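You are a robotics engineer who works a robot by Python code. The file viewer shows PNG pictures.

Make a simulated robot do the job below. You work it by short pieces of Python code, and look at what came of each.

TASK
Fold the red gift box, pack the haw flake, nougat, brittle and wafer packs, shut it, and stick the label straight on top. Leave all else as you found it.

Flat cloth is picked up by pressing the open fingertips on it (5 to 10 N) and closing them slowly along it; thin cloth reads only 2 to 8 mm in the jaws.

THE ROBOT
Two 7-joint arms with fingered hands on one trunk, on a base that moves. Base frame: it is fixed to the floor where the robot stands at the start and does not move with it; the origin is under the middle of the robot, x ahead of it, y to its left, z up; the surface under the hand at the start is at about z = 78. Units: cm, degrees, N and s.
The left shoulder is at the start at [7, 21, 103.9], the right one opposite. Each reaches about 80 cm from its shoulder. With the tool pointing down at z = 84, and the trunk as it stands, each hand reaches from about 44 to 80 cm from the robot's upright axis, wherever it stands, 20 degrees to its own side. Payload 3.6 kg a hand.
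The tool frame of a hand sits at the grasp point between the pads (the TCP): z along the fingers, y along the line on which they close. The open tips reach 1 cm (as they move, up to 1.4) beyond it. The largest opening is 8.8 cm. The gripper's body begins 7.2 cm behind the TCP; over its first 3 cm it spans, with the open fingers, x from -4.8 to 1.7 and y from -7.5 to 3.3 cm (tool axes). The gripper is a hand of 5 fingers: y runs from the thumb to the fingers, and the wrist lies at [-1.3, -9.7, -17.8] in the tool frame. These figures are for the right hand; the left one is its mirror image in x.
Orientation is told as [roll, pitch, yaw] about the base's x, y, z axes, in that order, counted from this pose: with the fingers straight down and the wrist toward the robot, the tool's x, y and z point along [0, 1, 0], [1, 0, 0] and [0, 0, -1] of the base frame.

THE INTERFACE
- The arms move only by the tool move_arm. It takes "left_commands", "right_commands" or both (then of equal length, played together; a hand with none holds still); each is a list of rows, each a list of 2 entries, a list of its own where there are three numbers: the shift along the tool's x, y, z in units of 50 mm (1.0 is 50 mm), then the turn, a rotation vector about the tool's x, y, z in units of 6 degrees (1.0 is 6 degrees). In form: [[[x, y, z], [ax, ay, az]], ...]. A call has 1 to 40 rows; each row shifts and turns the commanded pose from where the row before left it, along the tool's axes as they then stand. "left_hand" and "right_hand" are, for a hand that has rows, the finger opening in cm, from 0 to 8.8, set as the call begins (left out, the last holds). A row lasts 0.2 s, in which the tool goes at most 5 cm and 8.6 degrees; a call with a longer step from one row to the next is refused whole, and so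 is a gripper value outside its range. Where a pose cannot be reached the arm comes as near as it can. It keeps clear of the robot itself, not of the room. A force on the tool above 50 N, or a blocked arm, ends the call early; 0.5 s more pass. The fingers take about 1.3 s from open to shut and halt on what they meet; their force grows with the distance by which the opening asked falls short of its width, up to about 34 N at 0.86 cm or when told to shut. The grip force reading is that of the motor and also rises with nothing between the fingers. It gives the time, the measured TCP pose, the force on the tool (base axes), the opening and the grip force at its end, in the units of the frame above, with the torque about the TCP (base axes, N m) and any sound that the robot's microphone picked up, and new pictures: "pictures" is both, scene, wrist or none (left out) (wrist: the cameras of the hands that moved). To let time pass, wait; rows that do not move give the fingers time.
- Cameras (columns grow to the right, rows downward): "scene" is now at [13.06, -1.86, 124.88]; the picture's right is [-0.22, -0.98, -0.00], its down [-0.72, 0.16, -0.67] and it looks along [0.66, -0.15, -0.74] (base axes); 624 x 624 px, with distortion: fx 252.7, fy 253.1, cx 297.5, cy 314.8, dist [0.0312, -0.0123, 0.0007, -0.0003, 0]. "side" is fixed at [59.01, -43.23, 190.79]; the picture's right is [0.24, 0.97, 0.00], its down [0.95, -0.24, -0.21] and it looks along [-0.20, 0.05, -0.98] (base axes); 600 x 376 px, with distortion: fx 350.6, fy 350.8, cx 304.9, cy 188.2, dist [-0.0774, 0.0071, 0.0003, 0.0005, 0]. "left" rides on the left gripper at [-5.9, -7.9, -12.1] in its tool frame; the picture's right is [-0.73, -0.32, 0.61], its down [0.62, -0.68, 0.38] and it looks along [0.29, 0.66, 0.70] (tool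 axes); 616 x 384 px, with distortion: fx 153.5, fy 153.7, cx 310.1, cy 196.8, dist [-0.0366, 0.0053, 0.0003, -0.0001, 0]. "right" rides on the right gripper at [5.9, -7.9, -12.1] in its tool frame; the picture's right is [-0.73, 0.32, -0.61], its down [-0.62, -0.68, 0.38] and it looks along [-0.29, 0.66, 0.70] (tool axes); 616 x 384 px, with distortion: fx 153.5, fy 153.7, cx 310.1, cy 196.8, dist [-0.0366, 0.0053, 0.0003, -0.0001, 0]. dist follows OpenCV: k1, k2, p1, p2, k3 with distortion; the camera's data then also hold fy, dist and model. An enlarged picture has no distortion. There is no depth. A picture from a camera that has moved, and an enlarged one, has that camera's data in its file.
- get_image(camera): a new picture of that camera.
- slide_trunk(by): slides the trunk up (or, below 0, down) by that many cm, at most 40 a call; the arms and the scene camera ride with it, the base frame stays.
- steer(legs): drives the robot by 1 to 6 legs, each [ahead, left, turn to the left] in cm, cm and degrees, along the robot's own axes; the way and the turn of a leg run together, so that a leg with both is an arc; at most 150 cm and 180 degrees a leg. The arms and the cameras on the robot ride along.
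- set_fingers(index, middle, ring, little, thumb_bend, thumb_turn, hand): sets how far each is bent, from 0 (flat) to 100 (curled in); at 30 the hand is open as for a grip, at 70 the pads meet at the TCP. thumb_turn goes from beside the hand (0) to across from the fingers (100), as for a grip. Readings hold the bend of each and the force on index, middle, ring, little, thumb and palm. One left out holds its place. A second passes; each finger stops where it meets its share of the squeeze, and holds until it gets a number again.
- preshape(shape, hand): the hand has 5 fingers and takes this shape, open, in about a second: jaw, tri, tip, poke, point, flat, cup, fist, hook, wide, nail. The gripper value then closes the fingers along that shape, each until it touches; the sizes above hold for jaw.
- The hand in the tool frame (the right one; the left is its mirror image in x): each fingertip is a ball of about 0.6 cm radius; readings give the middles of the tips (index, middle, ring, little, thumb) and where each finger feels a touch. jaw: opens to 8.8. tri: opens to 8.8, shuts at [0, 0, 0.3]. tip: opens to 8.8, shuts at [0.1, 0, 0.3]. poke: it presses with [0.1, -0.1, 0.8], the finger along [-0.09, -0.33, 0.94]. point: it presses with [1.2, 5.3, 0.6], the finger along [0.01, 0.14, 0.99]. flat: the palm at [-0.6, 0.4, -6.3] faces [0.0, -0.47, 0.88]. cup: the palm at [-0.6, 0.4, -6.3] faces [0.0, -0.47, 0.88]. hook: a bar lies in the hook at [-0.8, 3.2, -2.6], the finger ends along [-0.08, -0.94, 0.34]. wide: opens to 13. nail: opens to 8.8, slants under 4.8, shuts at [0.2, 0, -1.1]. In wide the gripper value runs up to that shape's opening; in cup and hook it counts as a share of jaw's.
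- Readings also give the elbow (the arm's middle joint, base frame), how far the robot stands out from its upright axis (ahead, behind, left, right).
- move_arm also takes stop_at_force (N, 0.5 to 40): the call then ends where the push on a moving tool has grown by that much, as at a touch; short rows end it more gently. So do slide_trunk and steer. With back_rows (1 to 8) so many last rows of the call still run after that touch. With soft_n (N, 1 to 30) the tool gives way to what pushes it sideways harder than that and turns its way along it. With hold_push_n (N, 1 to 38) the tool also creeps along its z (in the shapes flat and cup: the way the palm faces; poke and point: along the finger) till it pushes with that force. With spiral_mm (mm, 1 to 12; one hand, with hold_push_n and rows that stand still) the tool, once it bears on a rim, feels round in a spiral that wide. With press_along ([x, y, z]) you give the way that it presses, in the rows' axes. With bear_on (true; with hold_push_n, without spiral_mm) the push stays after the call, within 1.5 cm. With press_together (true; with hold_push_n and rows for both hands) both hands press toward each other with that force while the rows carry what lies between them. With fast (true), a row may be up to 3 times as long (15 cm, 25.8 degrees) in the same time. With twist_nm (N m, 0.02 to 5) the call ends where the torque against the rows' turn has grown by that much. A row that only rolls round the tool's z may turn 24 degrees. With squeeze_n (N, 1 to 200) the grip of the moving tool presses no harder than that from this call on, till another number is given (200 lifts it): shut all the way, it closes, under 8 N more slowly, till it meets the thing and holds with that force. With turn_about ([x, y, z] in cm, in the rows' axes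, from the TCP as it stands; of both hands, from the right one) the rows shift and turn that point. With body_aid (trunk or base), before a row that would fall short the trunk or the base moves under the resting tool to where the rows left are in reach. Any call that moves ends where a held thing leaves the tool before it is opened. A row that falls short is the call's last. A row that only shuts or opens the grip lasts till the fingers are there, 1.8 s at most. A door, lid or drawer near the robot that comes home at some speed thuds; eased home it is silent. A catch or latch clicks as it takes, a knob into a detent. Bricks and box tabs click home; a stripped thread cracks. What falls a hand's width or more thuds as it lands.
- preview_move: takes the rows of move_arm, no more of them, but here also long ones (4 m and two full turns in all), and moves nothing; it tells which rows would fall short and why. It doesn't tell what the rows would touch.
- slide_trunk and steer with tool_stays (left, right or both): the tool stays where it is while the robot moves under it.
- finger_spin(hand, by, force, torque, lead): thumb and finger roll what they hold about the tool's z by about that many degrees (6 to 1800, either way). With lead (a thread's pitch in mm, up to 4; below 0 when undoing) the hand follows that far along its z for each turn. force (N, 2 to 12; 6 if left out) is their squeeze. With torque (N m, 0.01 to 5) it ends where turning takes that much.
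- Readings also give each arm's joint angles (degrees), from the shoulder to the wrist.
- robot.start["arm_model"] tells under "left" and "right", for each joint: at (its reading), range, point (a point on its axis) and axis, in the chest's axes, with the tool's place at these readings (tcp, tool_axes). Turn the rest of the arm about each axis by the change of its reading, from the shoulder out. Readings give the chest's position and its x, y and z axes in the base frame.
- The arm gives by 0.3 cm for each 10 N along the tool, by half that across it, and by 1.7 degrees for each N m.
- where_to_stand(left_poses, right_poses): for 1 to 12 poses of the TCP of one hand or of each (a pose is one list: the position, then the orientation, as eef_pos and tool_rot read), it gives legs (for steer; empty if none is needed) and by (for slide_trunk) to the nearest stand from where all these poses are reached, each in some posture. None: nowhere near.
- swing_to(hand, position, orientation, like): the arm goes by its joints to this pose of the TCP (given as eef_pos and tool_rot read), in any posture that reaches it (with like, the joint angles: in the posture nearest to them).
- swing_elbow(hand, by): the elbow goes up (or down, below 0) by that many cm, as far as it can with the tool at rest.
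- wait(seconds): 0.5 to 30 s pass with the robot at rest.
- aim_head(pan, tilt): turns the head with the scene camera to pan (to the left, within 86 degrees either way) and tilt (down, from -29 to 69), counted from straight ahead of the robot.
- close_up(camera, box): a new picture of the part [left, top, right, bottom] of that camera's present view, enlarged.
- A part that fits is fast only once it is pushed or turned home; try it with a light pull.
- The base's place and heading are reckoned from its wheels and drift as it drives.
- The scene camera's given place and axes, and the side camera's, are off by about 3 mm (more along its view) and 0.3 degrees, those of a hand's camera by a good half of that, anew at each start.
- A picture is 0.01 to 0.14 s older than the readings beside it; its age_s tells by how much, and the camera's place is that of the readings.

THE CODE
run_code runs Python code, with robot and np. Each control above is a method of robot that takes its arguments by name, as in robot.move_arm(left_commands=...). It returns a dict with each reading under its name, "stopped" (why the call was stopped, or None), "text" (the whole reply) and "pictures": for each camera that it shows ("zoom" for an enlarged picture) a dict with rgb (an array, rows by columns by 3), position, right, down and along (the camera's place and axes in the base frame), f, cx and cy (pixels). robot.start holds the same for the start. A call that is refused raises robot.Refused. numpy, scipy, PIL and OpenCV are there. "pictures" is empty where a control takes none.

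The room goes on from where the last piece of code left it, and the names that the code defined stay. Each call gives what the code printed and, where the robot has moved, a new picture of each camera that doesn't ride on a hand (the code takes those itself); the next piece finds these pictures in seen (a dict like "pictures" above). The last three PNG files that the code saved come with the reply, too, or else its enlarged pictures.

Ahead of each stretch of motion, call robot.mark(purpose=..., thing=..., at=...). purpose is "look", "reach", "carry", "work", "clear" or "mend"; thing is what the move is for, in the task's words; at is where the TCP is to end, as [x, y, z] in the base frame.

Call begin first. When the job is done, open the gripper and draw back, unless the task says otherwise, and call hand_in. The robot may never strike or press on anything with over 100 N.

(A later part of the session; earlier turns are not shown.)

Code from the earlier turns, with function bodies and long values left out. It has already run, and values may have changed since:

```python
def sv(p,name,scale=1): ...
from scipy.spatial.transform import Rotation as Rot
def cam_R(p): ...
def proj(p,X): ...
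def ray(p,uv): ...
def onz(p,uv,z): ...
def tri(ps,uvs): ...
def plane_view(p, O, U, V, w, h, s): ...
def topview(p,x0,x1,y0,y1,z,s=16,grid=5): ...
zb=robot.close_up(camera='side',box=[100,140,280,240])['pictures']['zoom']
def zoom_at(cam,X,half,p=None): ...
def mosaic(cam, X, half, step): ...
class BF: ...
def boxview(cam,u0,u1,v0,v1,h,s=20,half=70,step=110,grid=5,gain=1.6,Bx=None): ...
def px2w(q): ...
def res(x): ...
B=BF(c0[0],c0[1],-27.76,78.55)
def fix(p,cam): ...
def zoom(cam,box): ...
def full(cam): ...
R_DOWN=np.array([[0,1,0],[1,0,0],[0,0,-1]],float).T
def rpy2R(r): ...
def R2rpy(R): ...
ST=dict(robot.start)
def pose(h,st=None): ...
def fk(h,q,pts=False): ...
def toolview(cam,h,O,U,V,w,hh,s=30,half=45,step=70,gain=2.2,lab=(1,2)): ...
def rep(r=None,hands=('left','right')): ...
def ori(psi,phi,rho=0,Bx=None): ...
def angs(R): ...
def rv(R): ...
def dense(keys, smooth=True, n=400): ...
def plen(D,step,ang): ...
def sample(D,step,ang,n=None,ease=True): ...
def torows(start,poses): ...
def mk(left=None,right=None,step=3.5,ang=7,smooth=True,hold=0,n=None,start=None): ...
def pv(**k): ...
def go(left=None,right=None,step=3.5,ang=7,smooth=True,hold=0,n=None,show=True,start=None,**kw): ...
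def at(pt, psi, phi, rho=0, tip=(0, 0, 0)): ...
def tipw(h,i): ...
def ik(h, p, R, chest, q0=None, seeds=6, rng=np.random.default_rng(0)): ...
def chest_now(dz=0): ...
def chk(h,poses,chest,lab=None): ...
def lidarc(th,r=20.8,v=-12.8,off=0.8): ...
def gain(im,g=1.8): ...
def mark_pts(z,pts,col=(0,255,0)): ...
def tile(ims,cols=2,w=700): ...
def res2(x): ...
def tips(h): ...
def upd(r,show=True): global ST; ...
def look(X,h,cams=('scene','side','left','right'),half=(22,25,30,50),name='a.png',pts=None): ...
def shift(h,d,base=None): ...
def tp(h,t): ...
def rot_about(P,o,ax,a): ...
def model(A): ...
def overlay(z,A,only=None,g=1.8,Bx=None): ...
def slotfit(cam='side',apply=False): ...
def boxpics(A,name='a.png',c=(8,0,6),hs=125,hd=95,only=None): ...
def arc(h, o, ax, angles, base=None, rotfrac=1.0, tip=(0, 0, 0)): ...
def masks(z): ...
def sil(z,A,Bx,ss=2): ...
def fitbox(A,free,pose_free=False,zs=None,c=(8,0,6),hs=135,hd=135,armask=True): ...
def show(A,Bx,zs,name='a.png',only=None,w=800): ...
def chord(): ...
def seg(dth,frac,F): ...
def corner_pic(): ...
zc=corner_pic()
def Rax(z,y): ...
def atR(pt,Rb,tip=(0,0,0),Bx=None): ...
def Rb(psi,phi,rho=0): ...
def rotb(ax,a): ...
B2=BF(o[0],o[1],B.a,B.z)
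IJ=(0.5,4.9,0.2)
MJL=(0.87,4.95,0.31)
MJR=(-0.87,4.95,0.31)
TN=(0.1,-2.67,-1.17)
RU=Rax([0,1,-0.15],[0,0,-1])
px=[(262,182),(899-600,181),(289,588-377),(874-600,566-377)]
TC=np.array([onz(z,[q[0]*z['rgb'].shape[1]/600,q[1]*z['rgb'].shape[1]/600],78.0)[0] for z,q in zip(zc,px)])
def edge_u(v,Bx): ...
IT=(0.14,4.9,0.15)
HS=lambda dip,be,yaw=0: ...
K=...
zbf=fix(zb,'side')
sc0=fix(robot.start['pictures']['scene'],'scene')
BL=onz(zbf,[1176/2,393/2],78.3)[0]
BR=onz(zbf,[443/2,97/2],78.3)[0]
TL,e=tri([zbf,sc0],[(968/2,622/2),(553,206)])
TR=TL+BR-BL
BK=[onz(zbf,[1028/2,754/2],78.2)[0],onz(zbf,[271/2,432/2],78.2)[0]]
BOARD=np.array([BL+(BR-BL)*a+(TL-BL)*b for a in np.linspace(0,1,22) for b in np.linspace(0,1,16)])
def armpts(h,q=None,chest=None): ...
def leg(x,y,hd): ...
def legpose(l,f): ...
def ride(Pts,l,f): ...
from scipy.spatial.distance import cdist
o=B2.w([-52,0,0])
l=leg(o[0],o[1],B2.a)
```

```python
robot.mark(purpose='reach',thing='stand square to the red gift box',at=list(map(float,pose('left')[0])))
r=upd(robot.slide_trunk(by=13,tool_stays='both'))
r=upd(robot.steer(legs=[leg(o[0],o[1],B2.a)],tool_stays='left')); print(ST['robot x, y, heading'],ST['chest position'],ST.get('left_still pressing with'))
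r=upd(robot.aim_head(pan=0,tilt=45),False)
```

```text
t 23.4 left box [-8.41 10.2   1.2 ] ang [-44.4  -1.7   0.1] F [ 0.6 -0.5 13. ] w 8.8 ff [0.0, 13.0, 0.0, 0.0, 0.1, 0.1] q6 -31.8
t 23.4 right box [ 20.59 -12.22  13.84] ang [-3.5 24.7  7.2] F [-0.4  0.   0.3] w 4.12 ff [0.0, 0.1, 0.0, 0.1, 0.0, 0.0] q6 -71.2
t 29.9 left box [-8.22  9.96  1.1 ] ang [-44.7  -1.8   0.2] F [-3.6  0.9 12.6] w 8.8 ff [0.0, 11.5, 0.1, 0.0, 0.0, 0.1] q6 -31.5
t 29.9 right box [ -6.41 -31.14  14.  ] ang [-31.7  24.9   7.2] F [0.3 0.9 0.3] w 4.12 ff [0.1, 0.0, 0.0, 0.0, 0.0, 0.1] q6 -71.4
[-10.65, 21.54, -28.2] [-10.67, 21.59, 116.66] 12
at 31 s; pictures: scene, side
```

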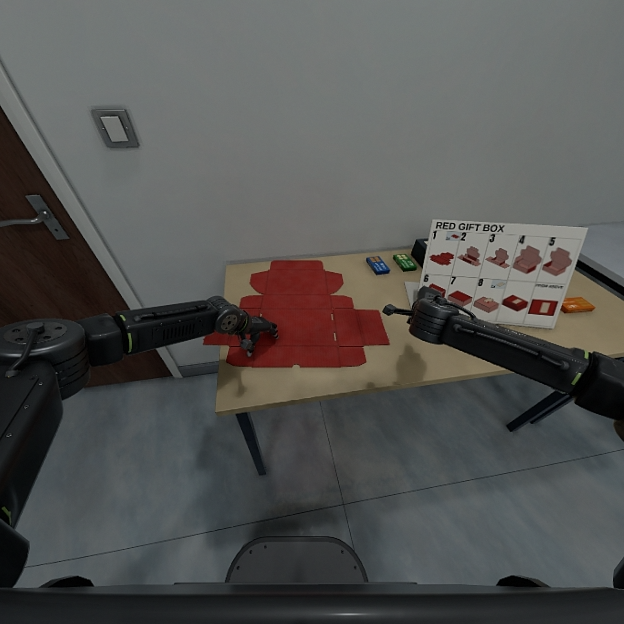

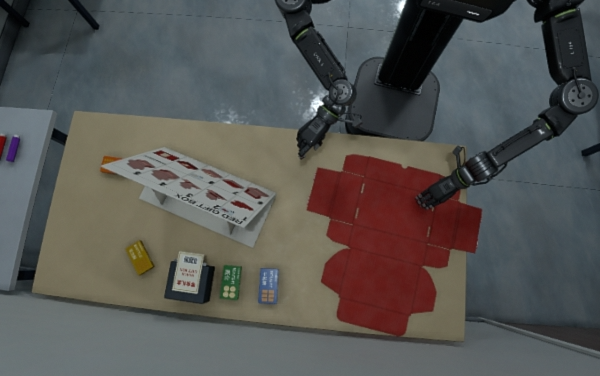

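```python
slotfit('side'); slotfit('scene')
A0f=dict(dr=7)
_,Bs,_=fitbox(A0f,['dr'],True,zs=[zoom_at('side',B.w([8,0,0]),135)])
_,Bc,_=fitbox(A0f,['dr'],True,zs=[zoom_at('scene',B.w([8,0,0]),105)])
z1=zoom('scene',[415,215,595,335]); z2=zoom('scene',[552,285,604,325]); z3=zoom('scene',[522,285,566,325])
sv({'rgb':gain(z1['rgb'],1.5)},'a.png',2); tile([gain(z2['rgb'],1.5),gain(z3['rgb'],1.5)]).save('b.png')
```

```text
side 3 slots: shift [ 0.04 -0.05] turn -0.06
scene 2 slots: shift [0.06 0.25] turn 0.14
{'dr': 11.5} pose shift [-0.03 -0.1  -0.26]
{'dr': 3.5} pose shift [0.17 0.31 0.01]
at 31 s; pictures: a.png, b.png
```

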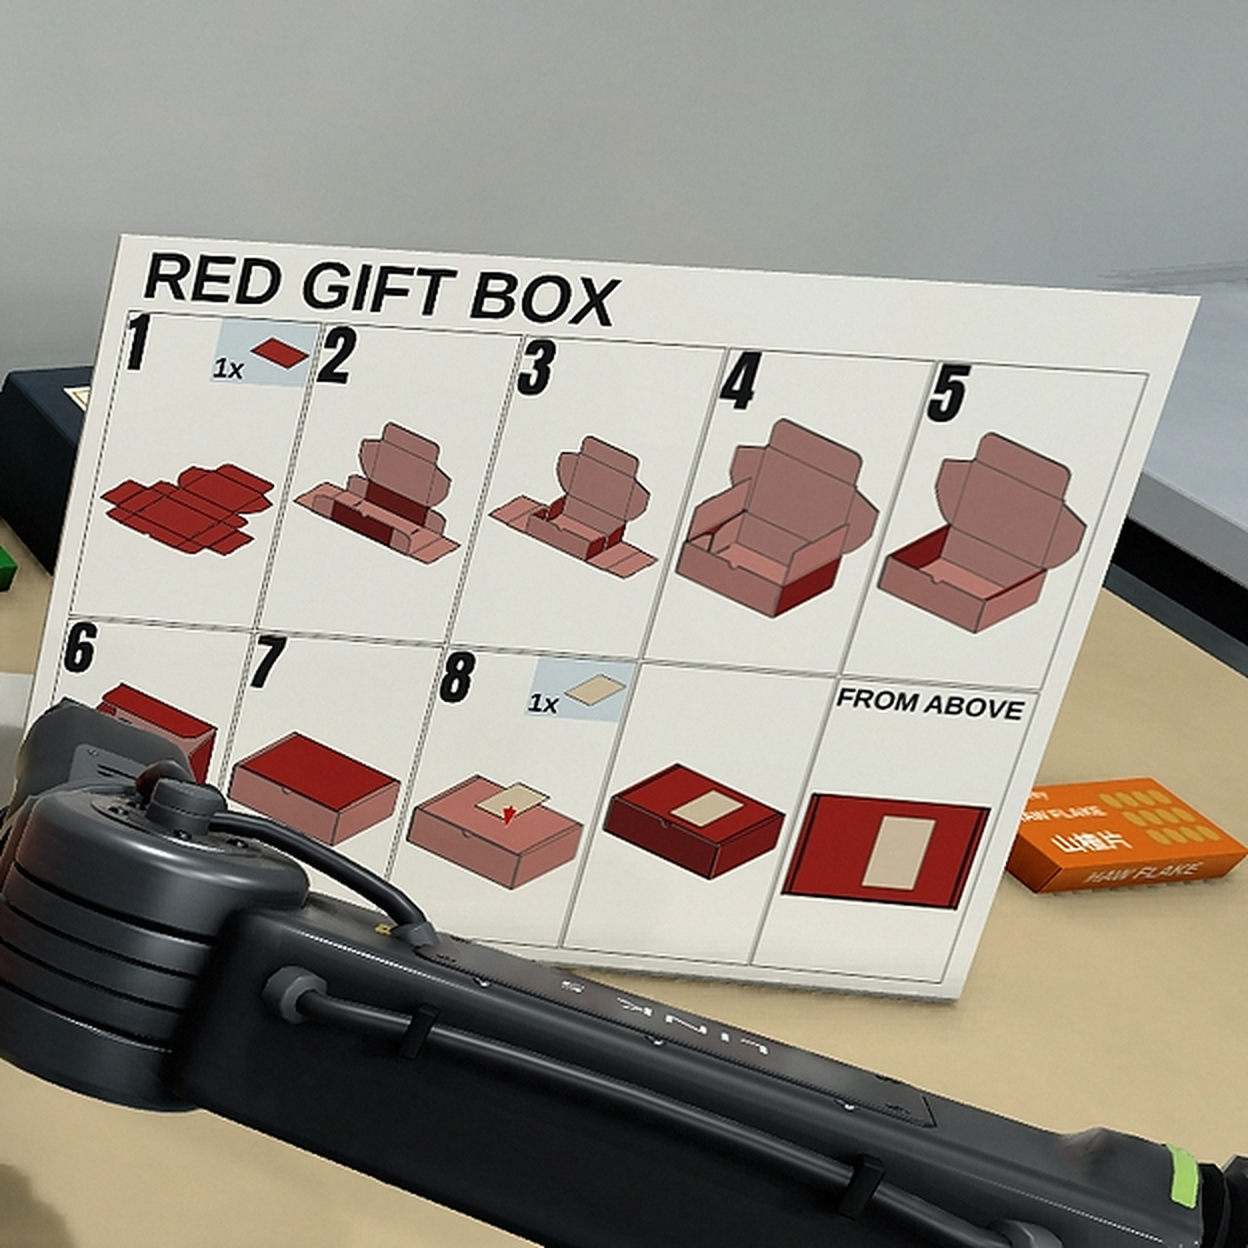

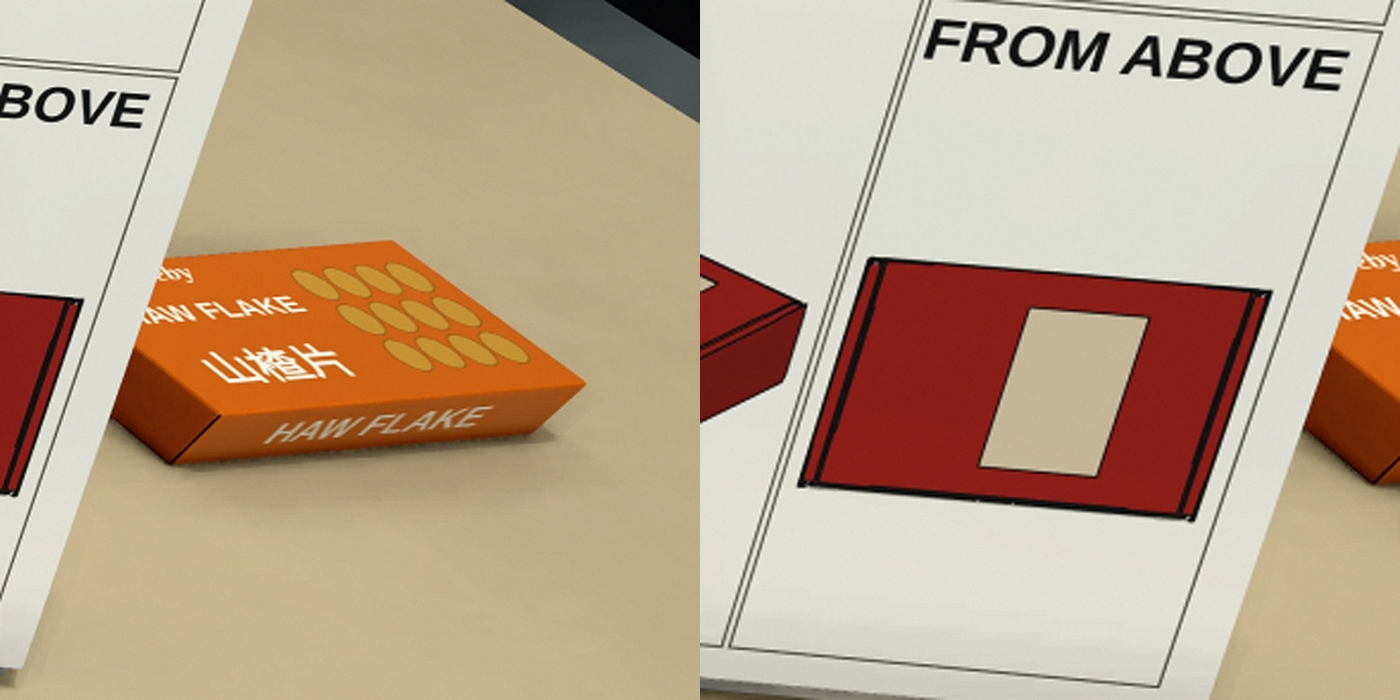

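```python
DR=[np.eye(3),np.zeros(3)]
_fix0=fix
def fix(p,cam):
    p=_fix0(p,cam)
    if cam=='side':
        p['position']=DR[0]@p['position']+DR[1]
        for k in('right','down','along'): p[k]=DR[0]@p[k]
    return p
TC0=TC.copy(); BOARD0=BOARD.copy()
def add_drift(Bside,Bodom):
    global TC,BOARD
    Rr=Bodom.R@Bside.R.T; t=Bodom.o-Rr@Bside.o; DR[0]=Rr@DR[0]; DR[1]=Rr@DR[1]+t
    TC=TC0@DR[0].T+DR[1]; BOARD=BOARD0@DR[0].T+DR[1]
add_drift(Bs,Bc); B.set(Bc.x,Bc.y,Bc.a+0.1)
m=B.b(tipw('left',1)); print(m)
ks=[at(m+[-1,0,0],-45,1.3,0,MJL),at(m+[-16.5,0,0],-45,1.3,0,MJL)]
robot.mark(purpose='work',thing='pull the box blank to the table edge',at=list(map(float,ks[-1][0])))
r=go(left=ks,step=1.4,ang=2,hold=2,hold_push_n=10,smooth=False); tips('left')
o=B.w([-16.5,0,0]); B.set(o[0],o[1],B.a)
A,Bx,zs=fitbox(dict(dr=7),['dr'],True); show(A,Bx,zs); B.set(Bx.x,Bx.y,Bx.a); slotfit('side'); slotfit('scene'); print([round(edge_u(v,B),1) for v in(20,12.6,0,-12.6,-24,-28)])
```

```text
[-4.11  6.58  0.72]
t 34.5 left box [-24.59   9.56   0.94] ang [-44.7   1.    0.2] F [4.  0.9 8.4] w 8.8 ff [0.0, 9.4, 0.0, 0.1, 0.1, 0.0] q6 -40.3
left tips [[-21.42, 5.72, 0.77], [-20.32, 6.78, 0.73], [-19.29, 7.7, 1.1], [-18.66, 8.77, 2.63], [-28.18, 13.08, 0.8]] touch [None, [0.89, 5.27, 0.97], None, None, None] meanF [ 3.25 -0.41 10.03]
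{'dr': -19.1} pose shift [10.49 -0.15 -0.68]
side 4 slots: shift [0.09 0.09] turn -0.03
scene 4 slots: shift [-0.11 -0.08] turn 0.06
[np.float64(-22.2), np.float64(-21.0), np.float64(-18.8), np.float64(-16.7), np.float64(-14.7), np.float64(-14.0)]
at 35 s; pictures: scene, side, a.png
```

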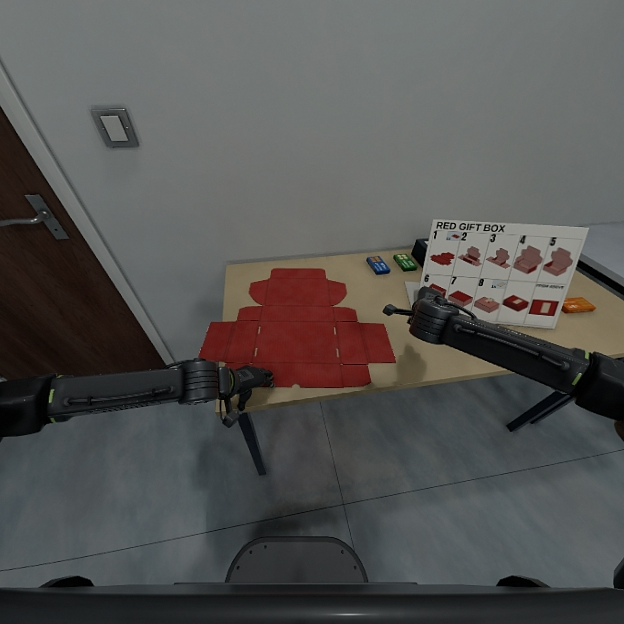

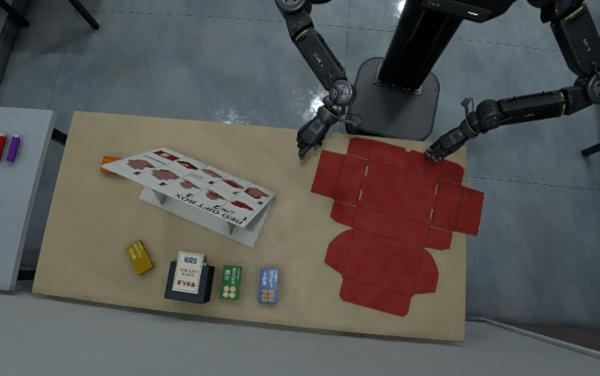

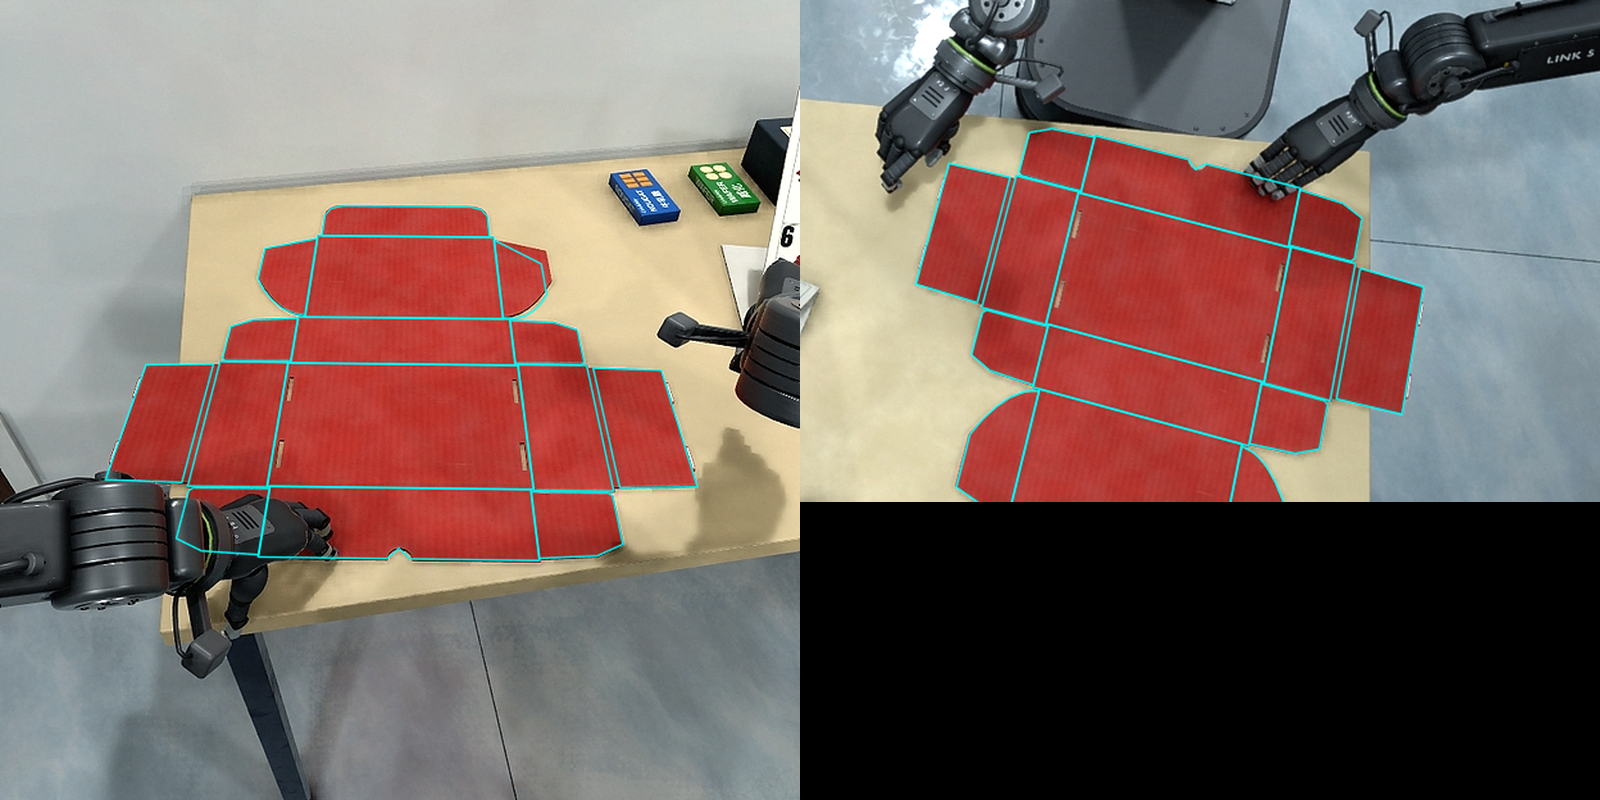

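```python
robot.mark(purpose='mend',thing='put the left finger pads on the blank',at=list(map(float,B.w([-13.3,3,0.7]))))
r=upd(robot.set_fingers(thumb_turn=0,thumb_bend=20,hand='left'),False); print(ST['left_fingertips'],ST['left_bend'],ST['left_shape']); rep(hands=['left'])
```

```text
[[-0.5, 4.96, 0.25], [0.85, 4.87, 0.3], [2.41, 5.08, -0.06], [3.61, 4.8, -1.59], [-7.23, -4.83, -3.24]] [30.0, 31.0, 30.0, 30.0, 23.0, 40.0] fingers
t 36.1 left box [-18.74   9.49   0.9 ] ang [-44.1   0.9   0.1] F [3.4 0.1 7.7] w 10.88 ff [0.1, 8.9, 0.1, 0.0, 0.0, 0.0] q6 -40.4
at 36 s; pictures: scene, side
```

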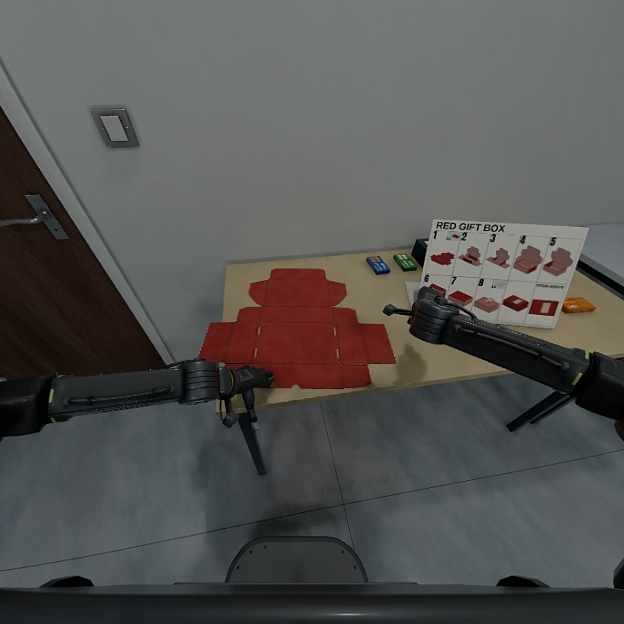

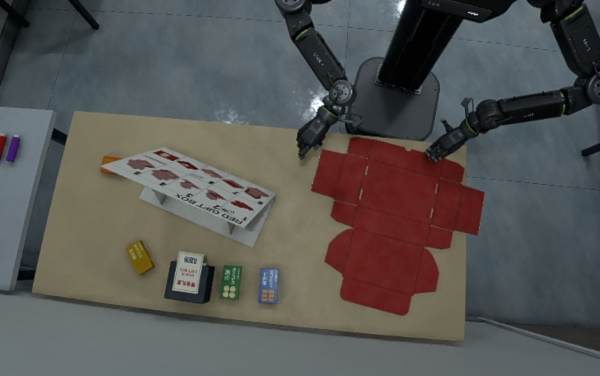

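```python
ML=(0.87,4.95,0.31)
r=go(left=[at([-14.2,5.5,2.0],-48,8,0,ML),at([-13.2,3.2,1.6],-55,22,0,ML),at([-13.2,3,0.9],-55,22,0,ML)],step=1.5,ang=5)
r=go(left=[shift('left',[0,0,-0.15])],hold=4,hold_push_n=6,press_along=list(map(float,pose('left')[1].T@[0,0,-1]))); tips('left'); print(ST['left_fingertips'],ST['left_bend'])
```

```text
t 38.2 left box [-16.79   6.56  -0.68] ang [-55.1  22.3  -0.3] F [-2.9  2.9 10.6] w 12.33 ff [0.1, 10.6, 0.0, 0.1, 0.0, 0.0] q6 -10.4
t 39.4 left box [-16.79   6.53  -0.64] ang [-55.1  22.   -0.3] F [-0.9  3.3  7. ] w 12.33 ff [0.0, 7.2, 0.1, 0.1, 0.0, 0.1] q6 -10.8
left tips [[-14.51, 2.39, 0.99], [-13.69, 3.54, 0.57], [-12.13, 4.06, 1.31], [-11.54, 5.51, 2.63], [-27.44, 5.87, 4.83]] touch [None, [0.85, 4.68, 1.04], None, None, None] meanF [-1.21  3.06  8.58]
[[-0.5, 4.96, 0.25], [0.83, 4.37, 0.46], [2.41, 5.08, -0.06], [3.71, 4.78, -1.61], [-9.14, -3.11, -7.11]] [30.0, 35.0, 30.0, 30.0, 19.0, 7.0]
at 39 s; pictures: scene, side
```

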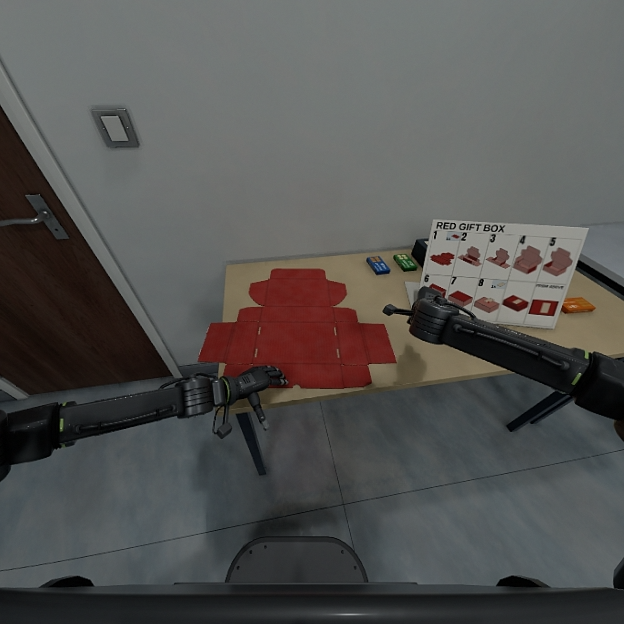

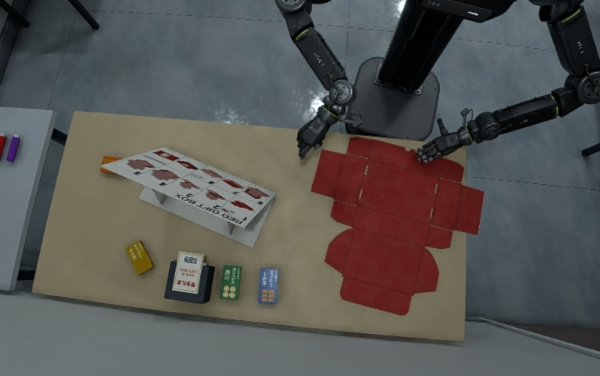

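```python
slotfit('side',True); print(edge_u(0,B))
du=edge_u(0,B)+8.3
o=B.w([du,0,0]); B2=BF(o[0],o[1],B.a,B.z)
ks=[shift('left',[du*0.55,0,0]),shift('left',[du*0.8,0,-0.3]),shift('left',[du,0,-1.4])]
RS=atR([19,-22,7],HS(25,25,15),IT,B2)
pv(left=ks,right=[RS])
robot.mark(purpose='work',thing='pull the blank over the table edge and tip the lid up',at=list(map(float,ks[-1][0])))
r=go(left=ks,right=[RS],step=2.5,ang=5,n=18,right_hand=8.8); tips('left'); tips('right')
B.set(B2.x,B2.y,B2.a)
zs=[zoom_at('scene',B.w([8,0,2]),125),zoom_at('side',B.w([8,0,2]),135)]; show({},B,zs)
```

```text
side 4 slots: shift [-0.2   0.02] turn 0.18
-18.606329599146576
every row is in reach
left fingertips at the last pose, as now bent (base frame): [[23.8, 6.4, 77.5], [25.0, 6.9, 77.2], [26.6, 6.7, 77.7], [27.9, 7.6, 79.2], [14.2, 15.6, 81.6]]
right fingertips at the last pose, as now bent (base frame): [[39.2, -30.6, 86.5], [35.4, -31.1, 88.1], [34.1, -31.4, 87.3], [33.3, -31.9, 86.9], [35.7, -27.4, 88.7]]
t 43.7 left box [-27.01   6.64  -2.26] ang [-55.1  21.2  -0.3] F [ 0.6 -0.4  0.2] w 12.33 ff [0.0, 0.0, 0.1, 0.0, 0.0, 0.0] q6 -18.4
t 43.7 right box [  4.2  -21.09   8.77] ang [-14.7 -25.1  65.2] F [-0.1  0.3 -0.7] w 8.18 ff [0.0, 0.1, 0.0, 0.0, 0.0, 0.1] q6 -37.6
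left tips [[-24.73, 2.49, -0.7], [-23.99, 3.69, -1.17], [-22.34, 4.15, -0.38], [-21.74, 5.58, 0.95], [-37.62, 5.94, 3.29]] touch None meanF [0. 0. 0.]
right tips [[8.48, -22.07, 6.65], [3.33, -24.88, 9.9], [2.35, -25.83, 9.04], [1.84, -26.63, 8.63], [-0.15, -19.79, 10.85]] touch None meanF [0. 0. 0.]
at 44 s; pictures: scene, side, a.png
```

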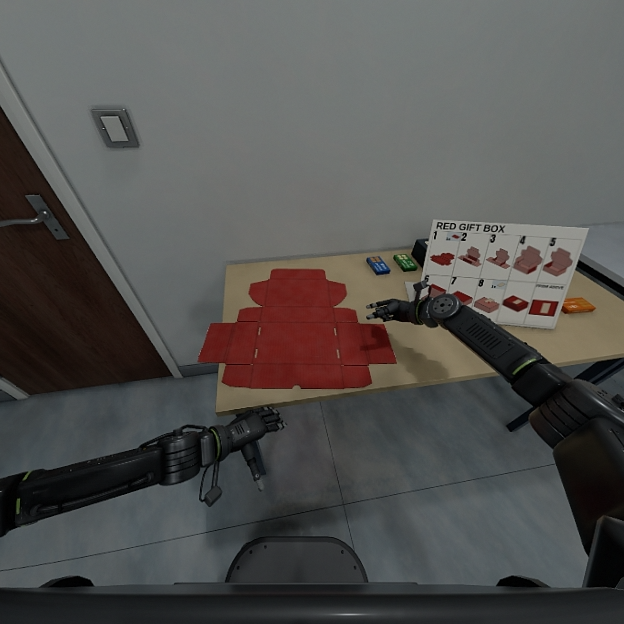

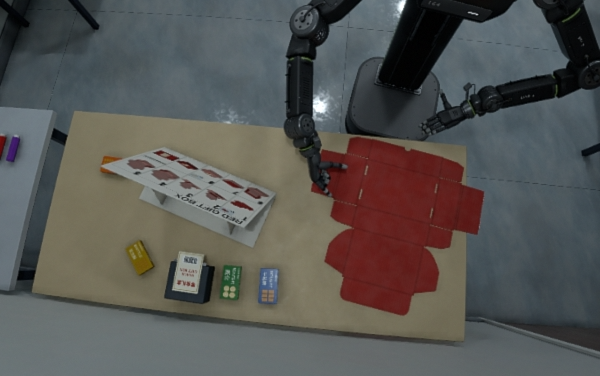

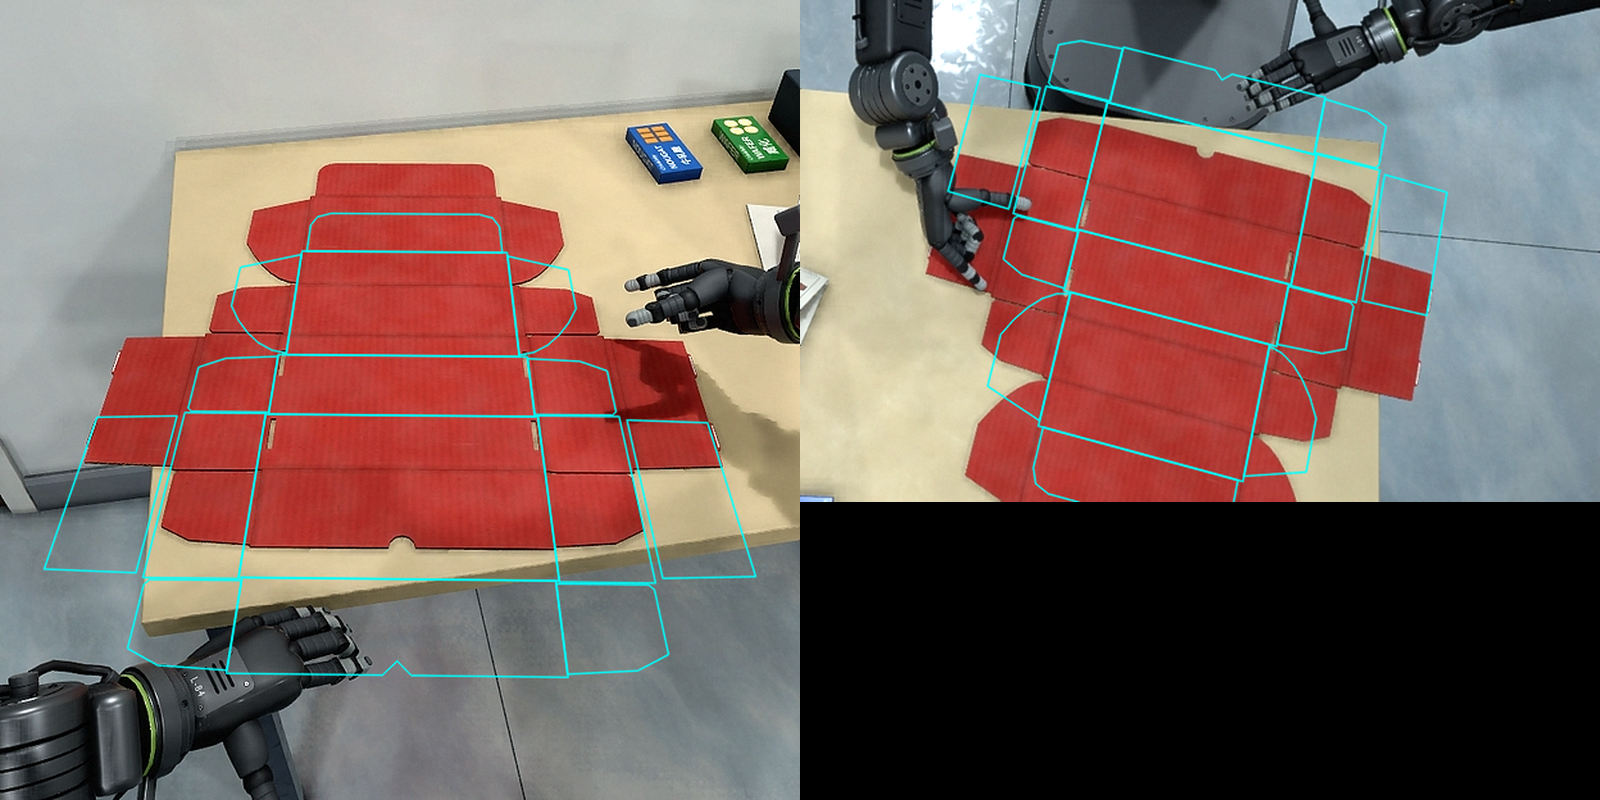

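```python
o=B.w([-du,0,0]); B.set(o[0],o[1],B.a); slotfit('side',True); slotfit('scene')
def edge_v(u,Bx):
    a,b=Bx.b(TC[0]),Bx.b(TC[2]); return a[1]+(u-a[0])*(b[1]-a[1])/(b[0]-a[0])
print(edge_u(0,B),edge_v(10,B),edge_v(-8,B))
IL=(-0.5,4.96,0.25); NI=(0.13,2.65,-1.09)
kl=[at([-23,5,3],-52,18,0,IL),at([-3,21,5.5],-25,5,0,IL),at([9.3,26.2,3],-10,0,0,IL),at([9.6,26.3,-0.9],-10,0,0,IL)]
kr=[at([9.3,-23,4],5,-8,15,NI),at([9.3,-24,1.1],5,-6,0,NI)]
pv(left=kl,right=kr)
robot.mark(purpose='mend',thing='hook behind the side panels of the blank',at=list(map(float,kl[-1][0])))
r=go(left=kl,right=kr,step=3.5,ang=7,right_hand=4.0)
r=go(right=[shift('right',[0,0,-0.25])],hold=5,hold_push_n=2.5); tips('left'); tips('right')
tile([mark_pts(zoom_at('scene',tipw('left',0),30),[tipw('left',0)]),mark_pts(zoom_at('right',tipw('right',0),70),[tipw('right',0)])]).save('a.png')
```

```text
side 4 slots: shift [-0.05 -0.02] turn 0.10
scene 4 slots: shift [-0.15 -0.16] turn 0.12
-18.54711947890458 25.052431798052158 22.07023093483736
every row is in reach
left fingertips at the last pose, as now bent (base frame): [[65.2, 10.6, 77.2], [65.5, 12.1, 76.9], [67.1, 12.8, 77.3], [67.8, 14.0, 79.0], [53.6, 9.0, 84.5]]
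right fingertips at the last pose, as now bent (base frame): [[42.9, -34.1, 77.8], [38.3, -32.9, 82.6], [37.6, -34.0, 83.2], [37.2, -34.9, 83.8], [33.9, -30.2, 79.0]]
t 52.5 left box [ 5.05 27.47 -0.79] ang [-10.   -0.2  -0. ] F [-0.1  0.4 -0.6] w 12.33 ff [0.1, 0.0, 0.0, 0.1, 0.1, 0.1] q6 -35.5
t 52.5 right box [  6.84 -24.26   0.28] ang [ 4.9 -6.   0.1] F [-0.8 -0.7 -0.3] w 4.09 ff [0.0, 0.0, 0.0, 0.0, 0.1, 0.1] q6 -42.5
t 54.1 right box [  6.74 -24.27  -0.41] ang [ 4.9 -5.9  0.1] F [0.8 0.4 1.9] w 4.09 ff [1.6, 0.1, 0.1, 0.0, 0.1, 0.0] q6 -41.7
left tips [[9.82, 26.11, -1.07], [9.35, 27.5, -1.29], [10.45, 28.95, -0.76], [10.35, 30.3, 0.93], [0.39, 19.0, 6.32]] touch None meanF [ 0.12 -0.06 -0.09]
right tips [[9.41, -24.0, 0.46], [6.84, -24.92, 3.59], [6.76, -26.41, 4.22], [6.8, -27.24, 4.83], [4.26, -24.46, 1.0]] touch [[0.38, 2.31, -0.3], None, None, None, None] meanF [0.33 0.03 0.32]
at 54 s; pictures: scene, side, a.png
```

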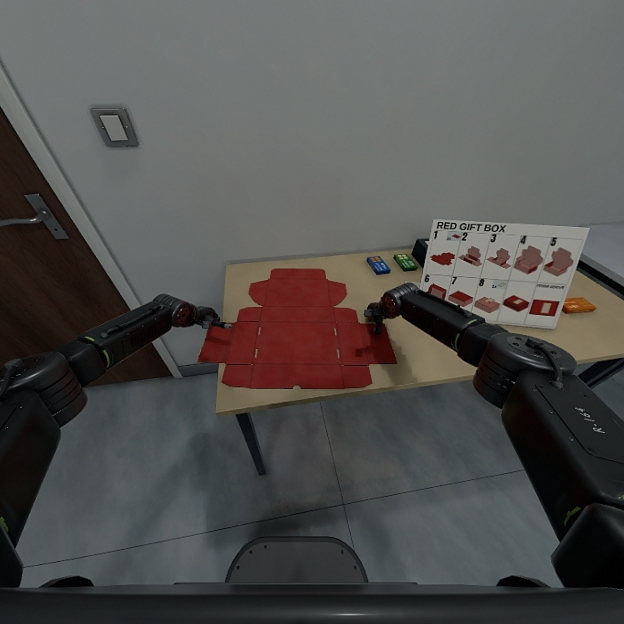

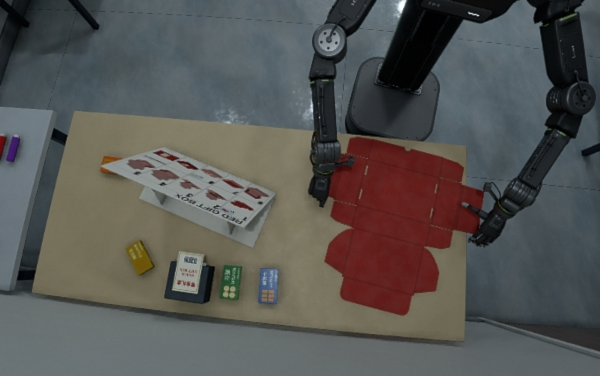

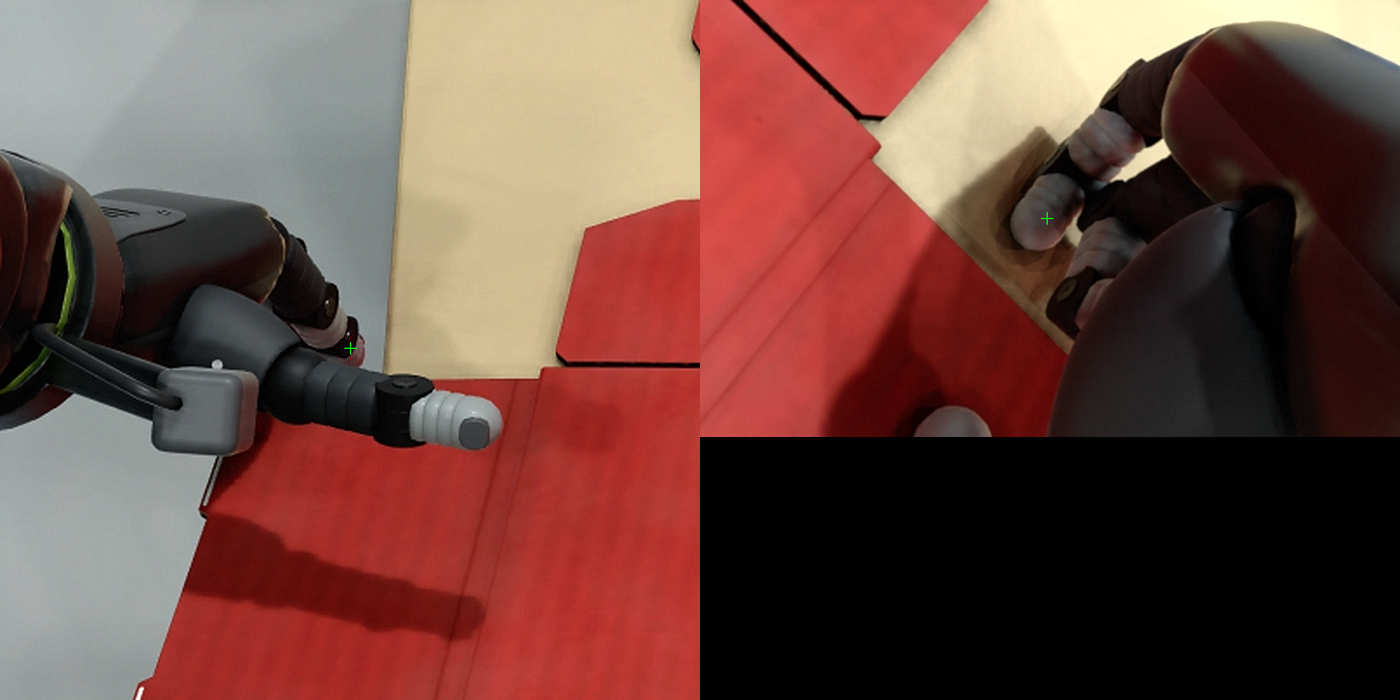

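```python
kl=[shift('left',[-11.3,0,0])]; kr=[shift('right',[-11.55,0,0])]
robot.mark(purpose='work',thing='pull the box blank over the table edge',at=list(map(float,kr[-1][0])))
r=go(left=kl,right=kr,step=1.2); tips('left'); tips('right')
o=B.w([-10.25,0,0]); B.set(o[0],o[1],B.a)
A,Bx,zs=fitbox(dict(dr=7),[],True); show(A,Bx,zs); B.set(Bx.x,Bx.y,Bx.a); slotfit('side'); slotfit('scene'); print([round(edge_u(v,B),1) for v in(20,12.6,0,-12.6,-24,-28)])
```

```text
t 57.5 left box [-6.34 27.44 -0.58] ang [-10.   -0.2  -0. ] F [-0.2 -0.   0.6] w 12.34 ff [0.4, 0.0, 0.1, 0.0, 0.1, 0.1] q6 -38.7
t 57.5 right box [ -4.83 -24.12  -0.45] ang [ 4.8 -5.8  0.4] F [ 1.4 -1.6  4.1] w 4.1 ff [3.8, 0.0, 0.1, 0.0, 0.0, 0.0] q6 -47.2
left tips [[-1.58, 26.15, -0.81], [-2.01, 27.48, -1.07], [-0.92, 28.93, -0.54], [-1.02, 30.28, 1.15], [-10.97, 18.98, 6.54]] touch [[-0.64, 3.98, -0.76], None, None, None, None] meanF [0. 0. 0.]
right tips [[-2.16, -23.85, 0.42], [-4.74, -24.79, 3.54], [-4.82, -26.27, 4.17], [-4.78, -27.11, 4.78], [-7.31, -24.3, 0.96]] touch [[0.22, 2.41, -0.35], None, None, None, None] meanF [0. 0. 0.]
{} pose shift [-0.11 -0.1  -0.04]
side 4 slots: shift [0.12 0.11] turn -0.08
scene 4 slots: shift [-0.08 -0.07] turn 0.02
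[np.float64(-11.5), np.float64(-10.3), np.float64(-8.2), np.float64(-6.1), np.float64(-4.2), np.float64(-3.5)]
at 58 s; pictures: scene, side, a.png
```

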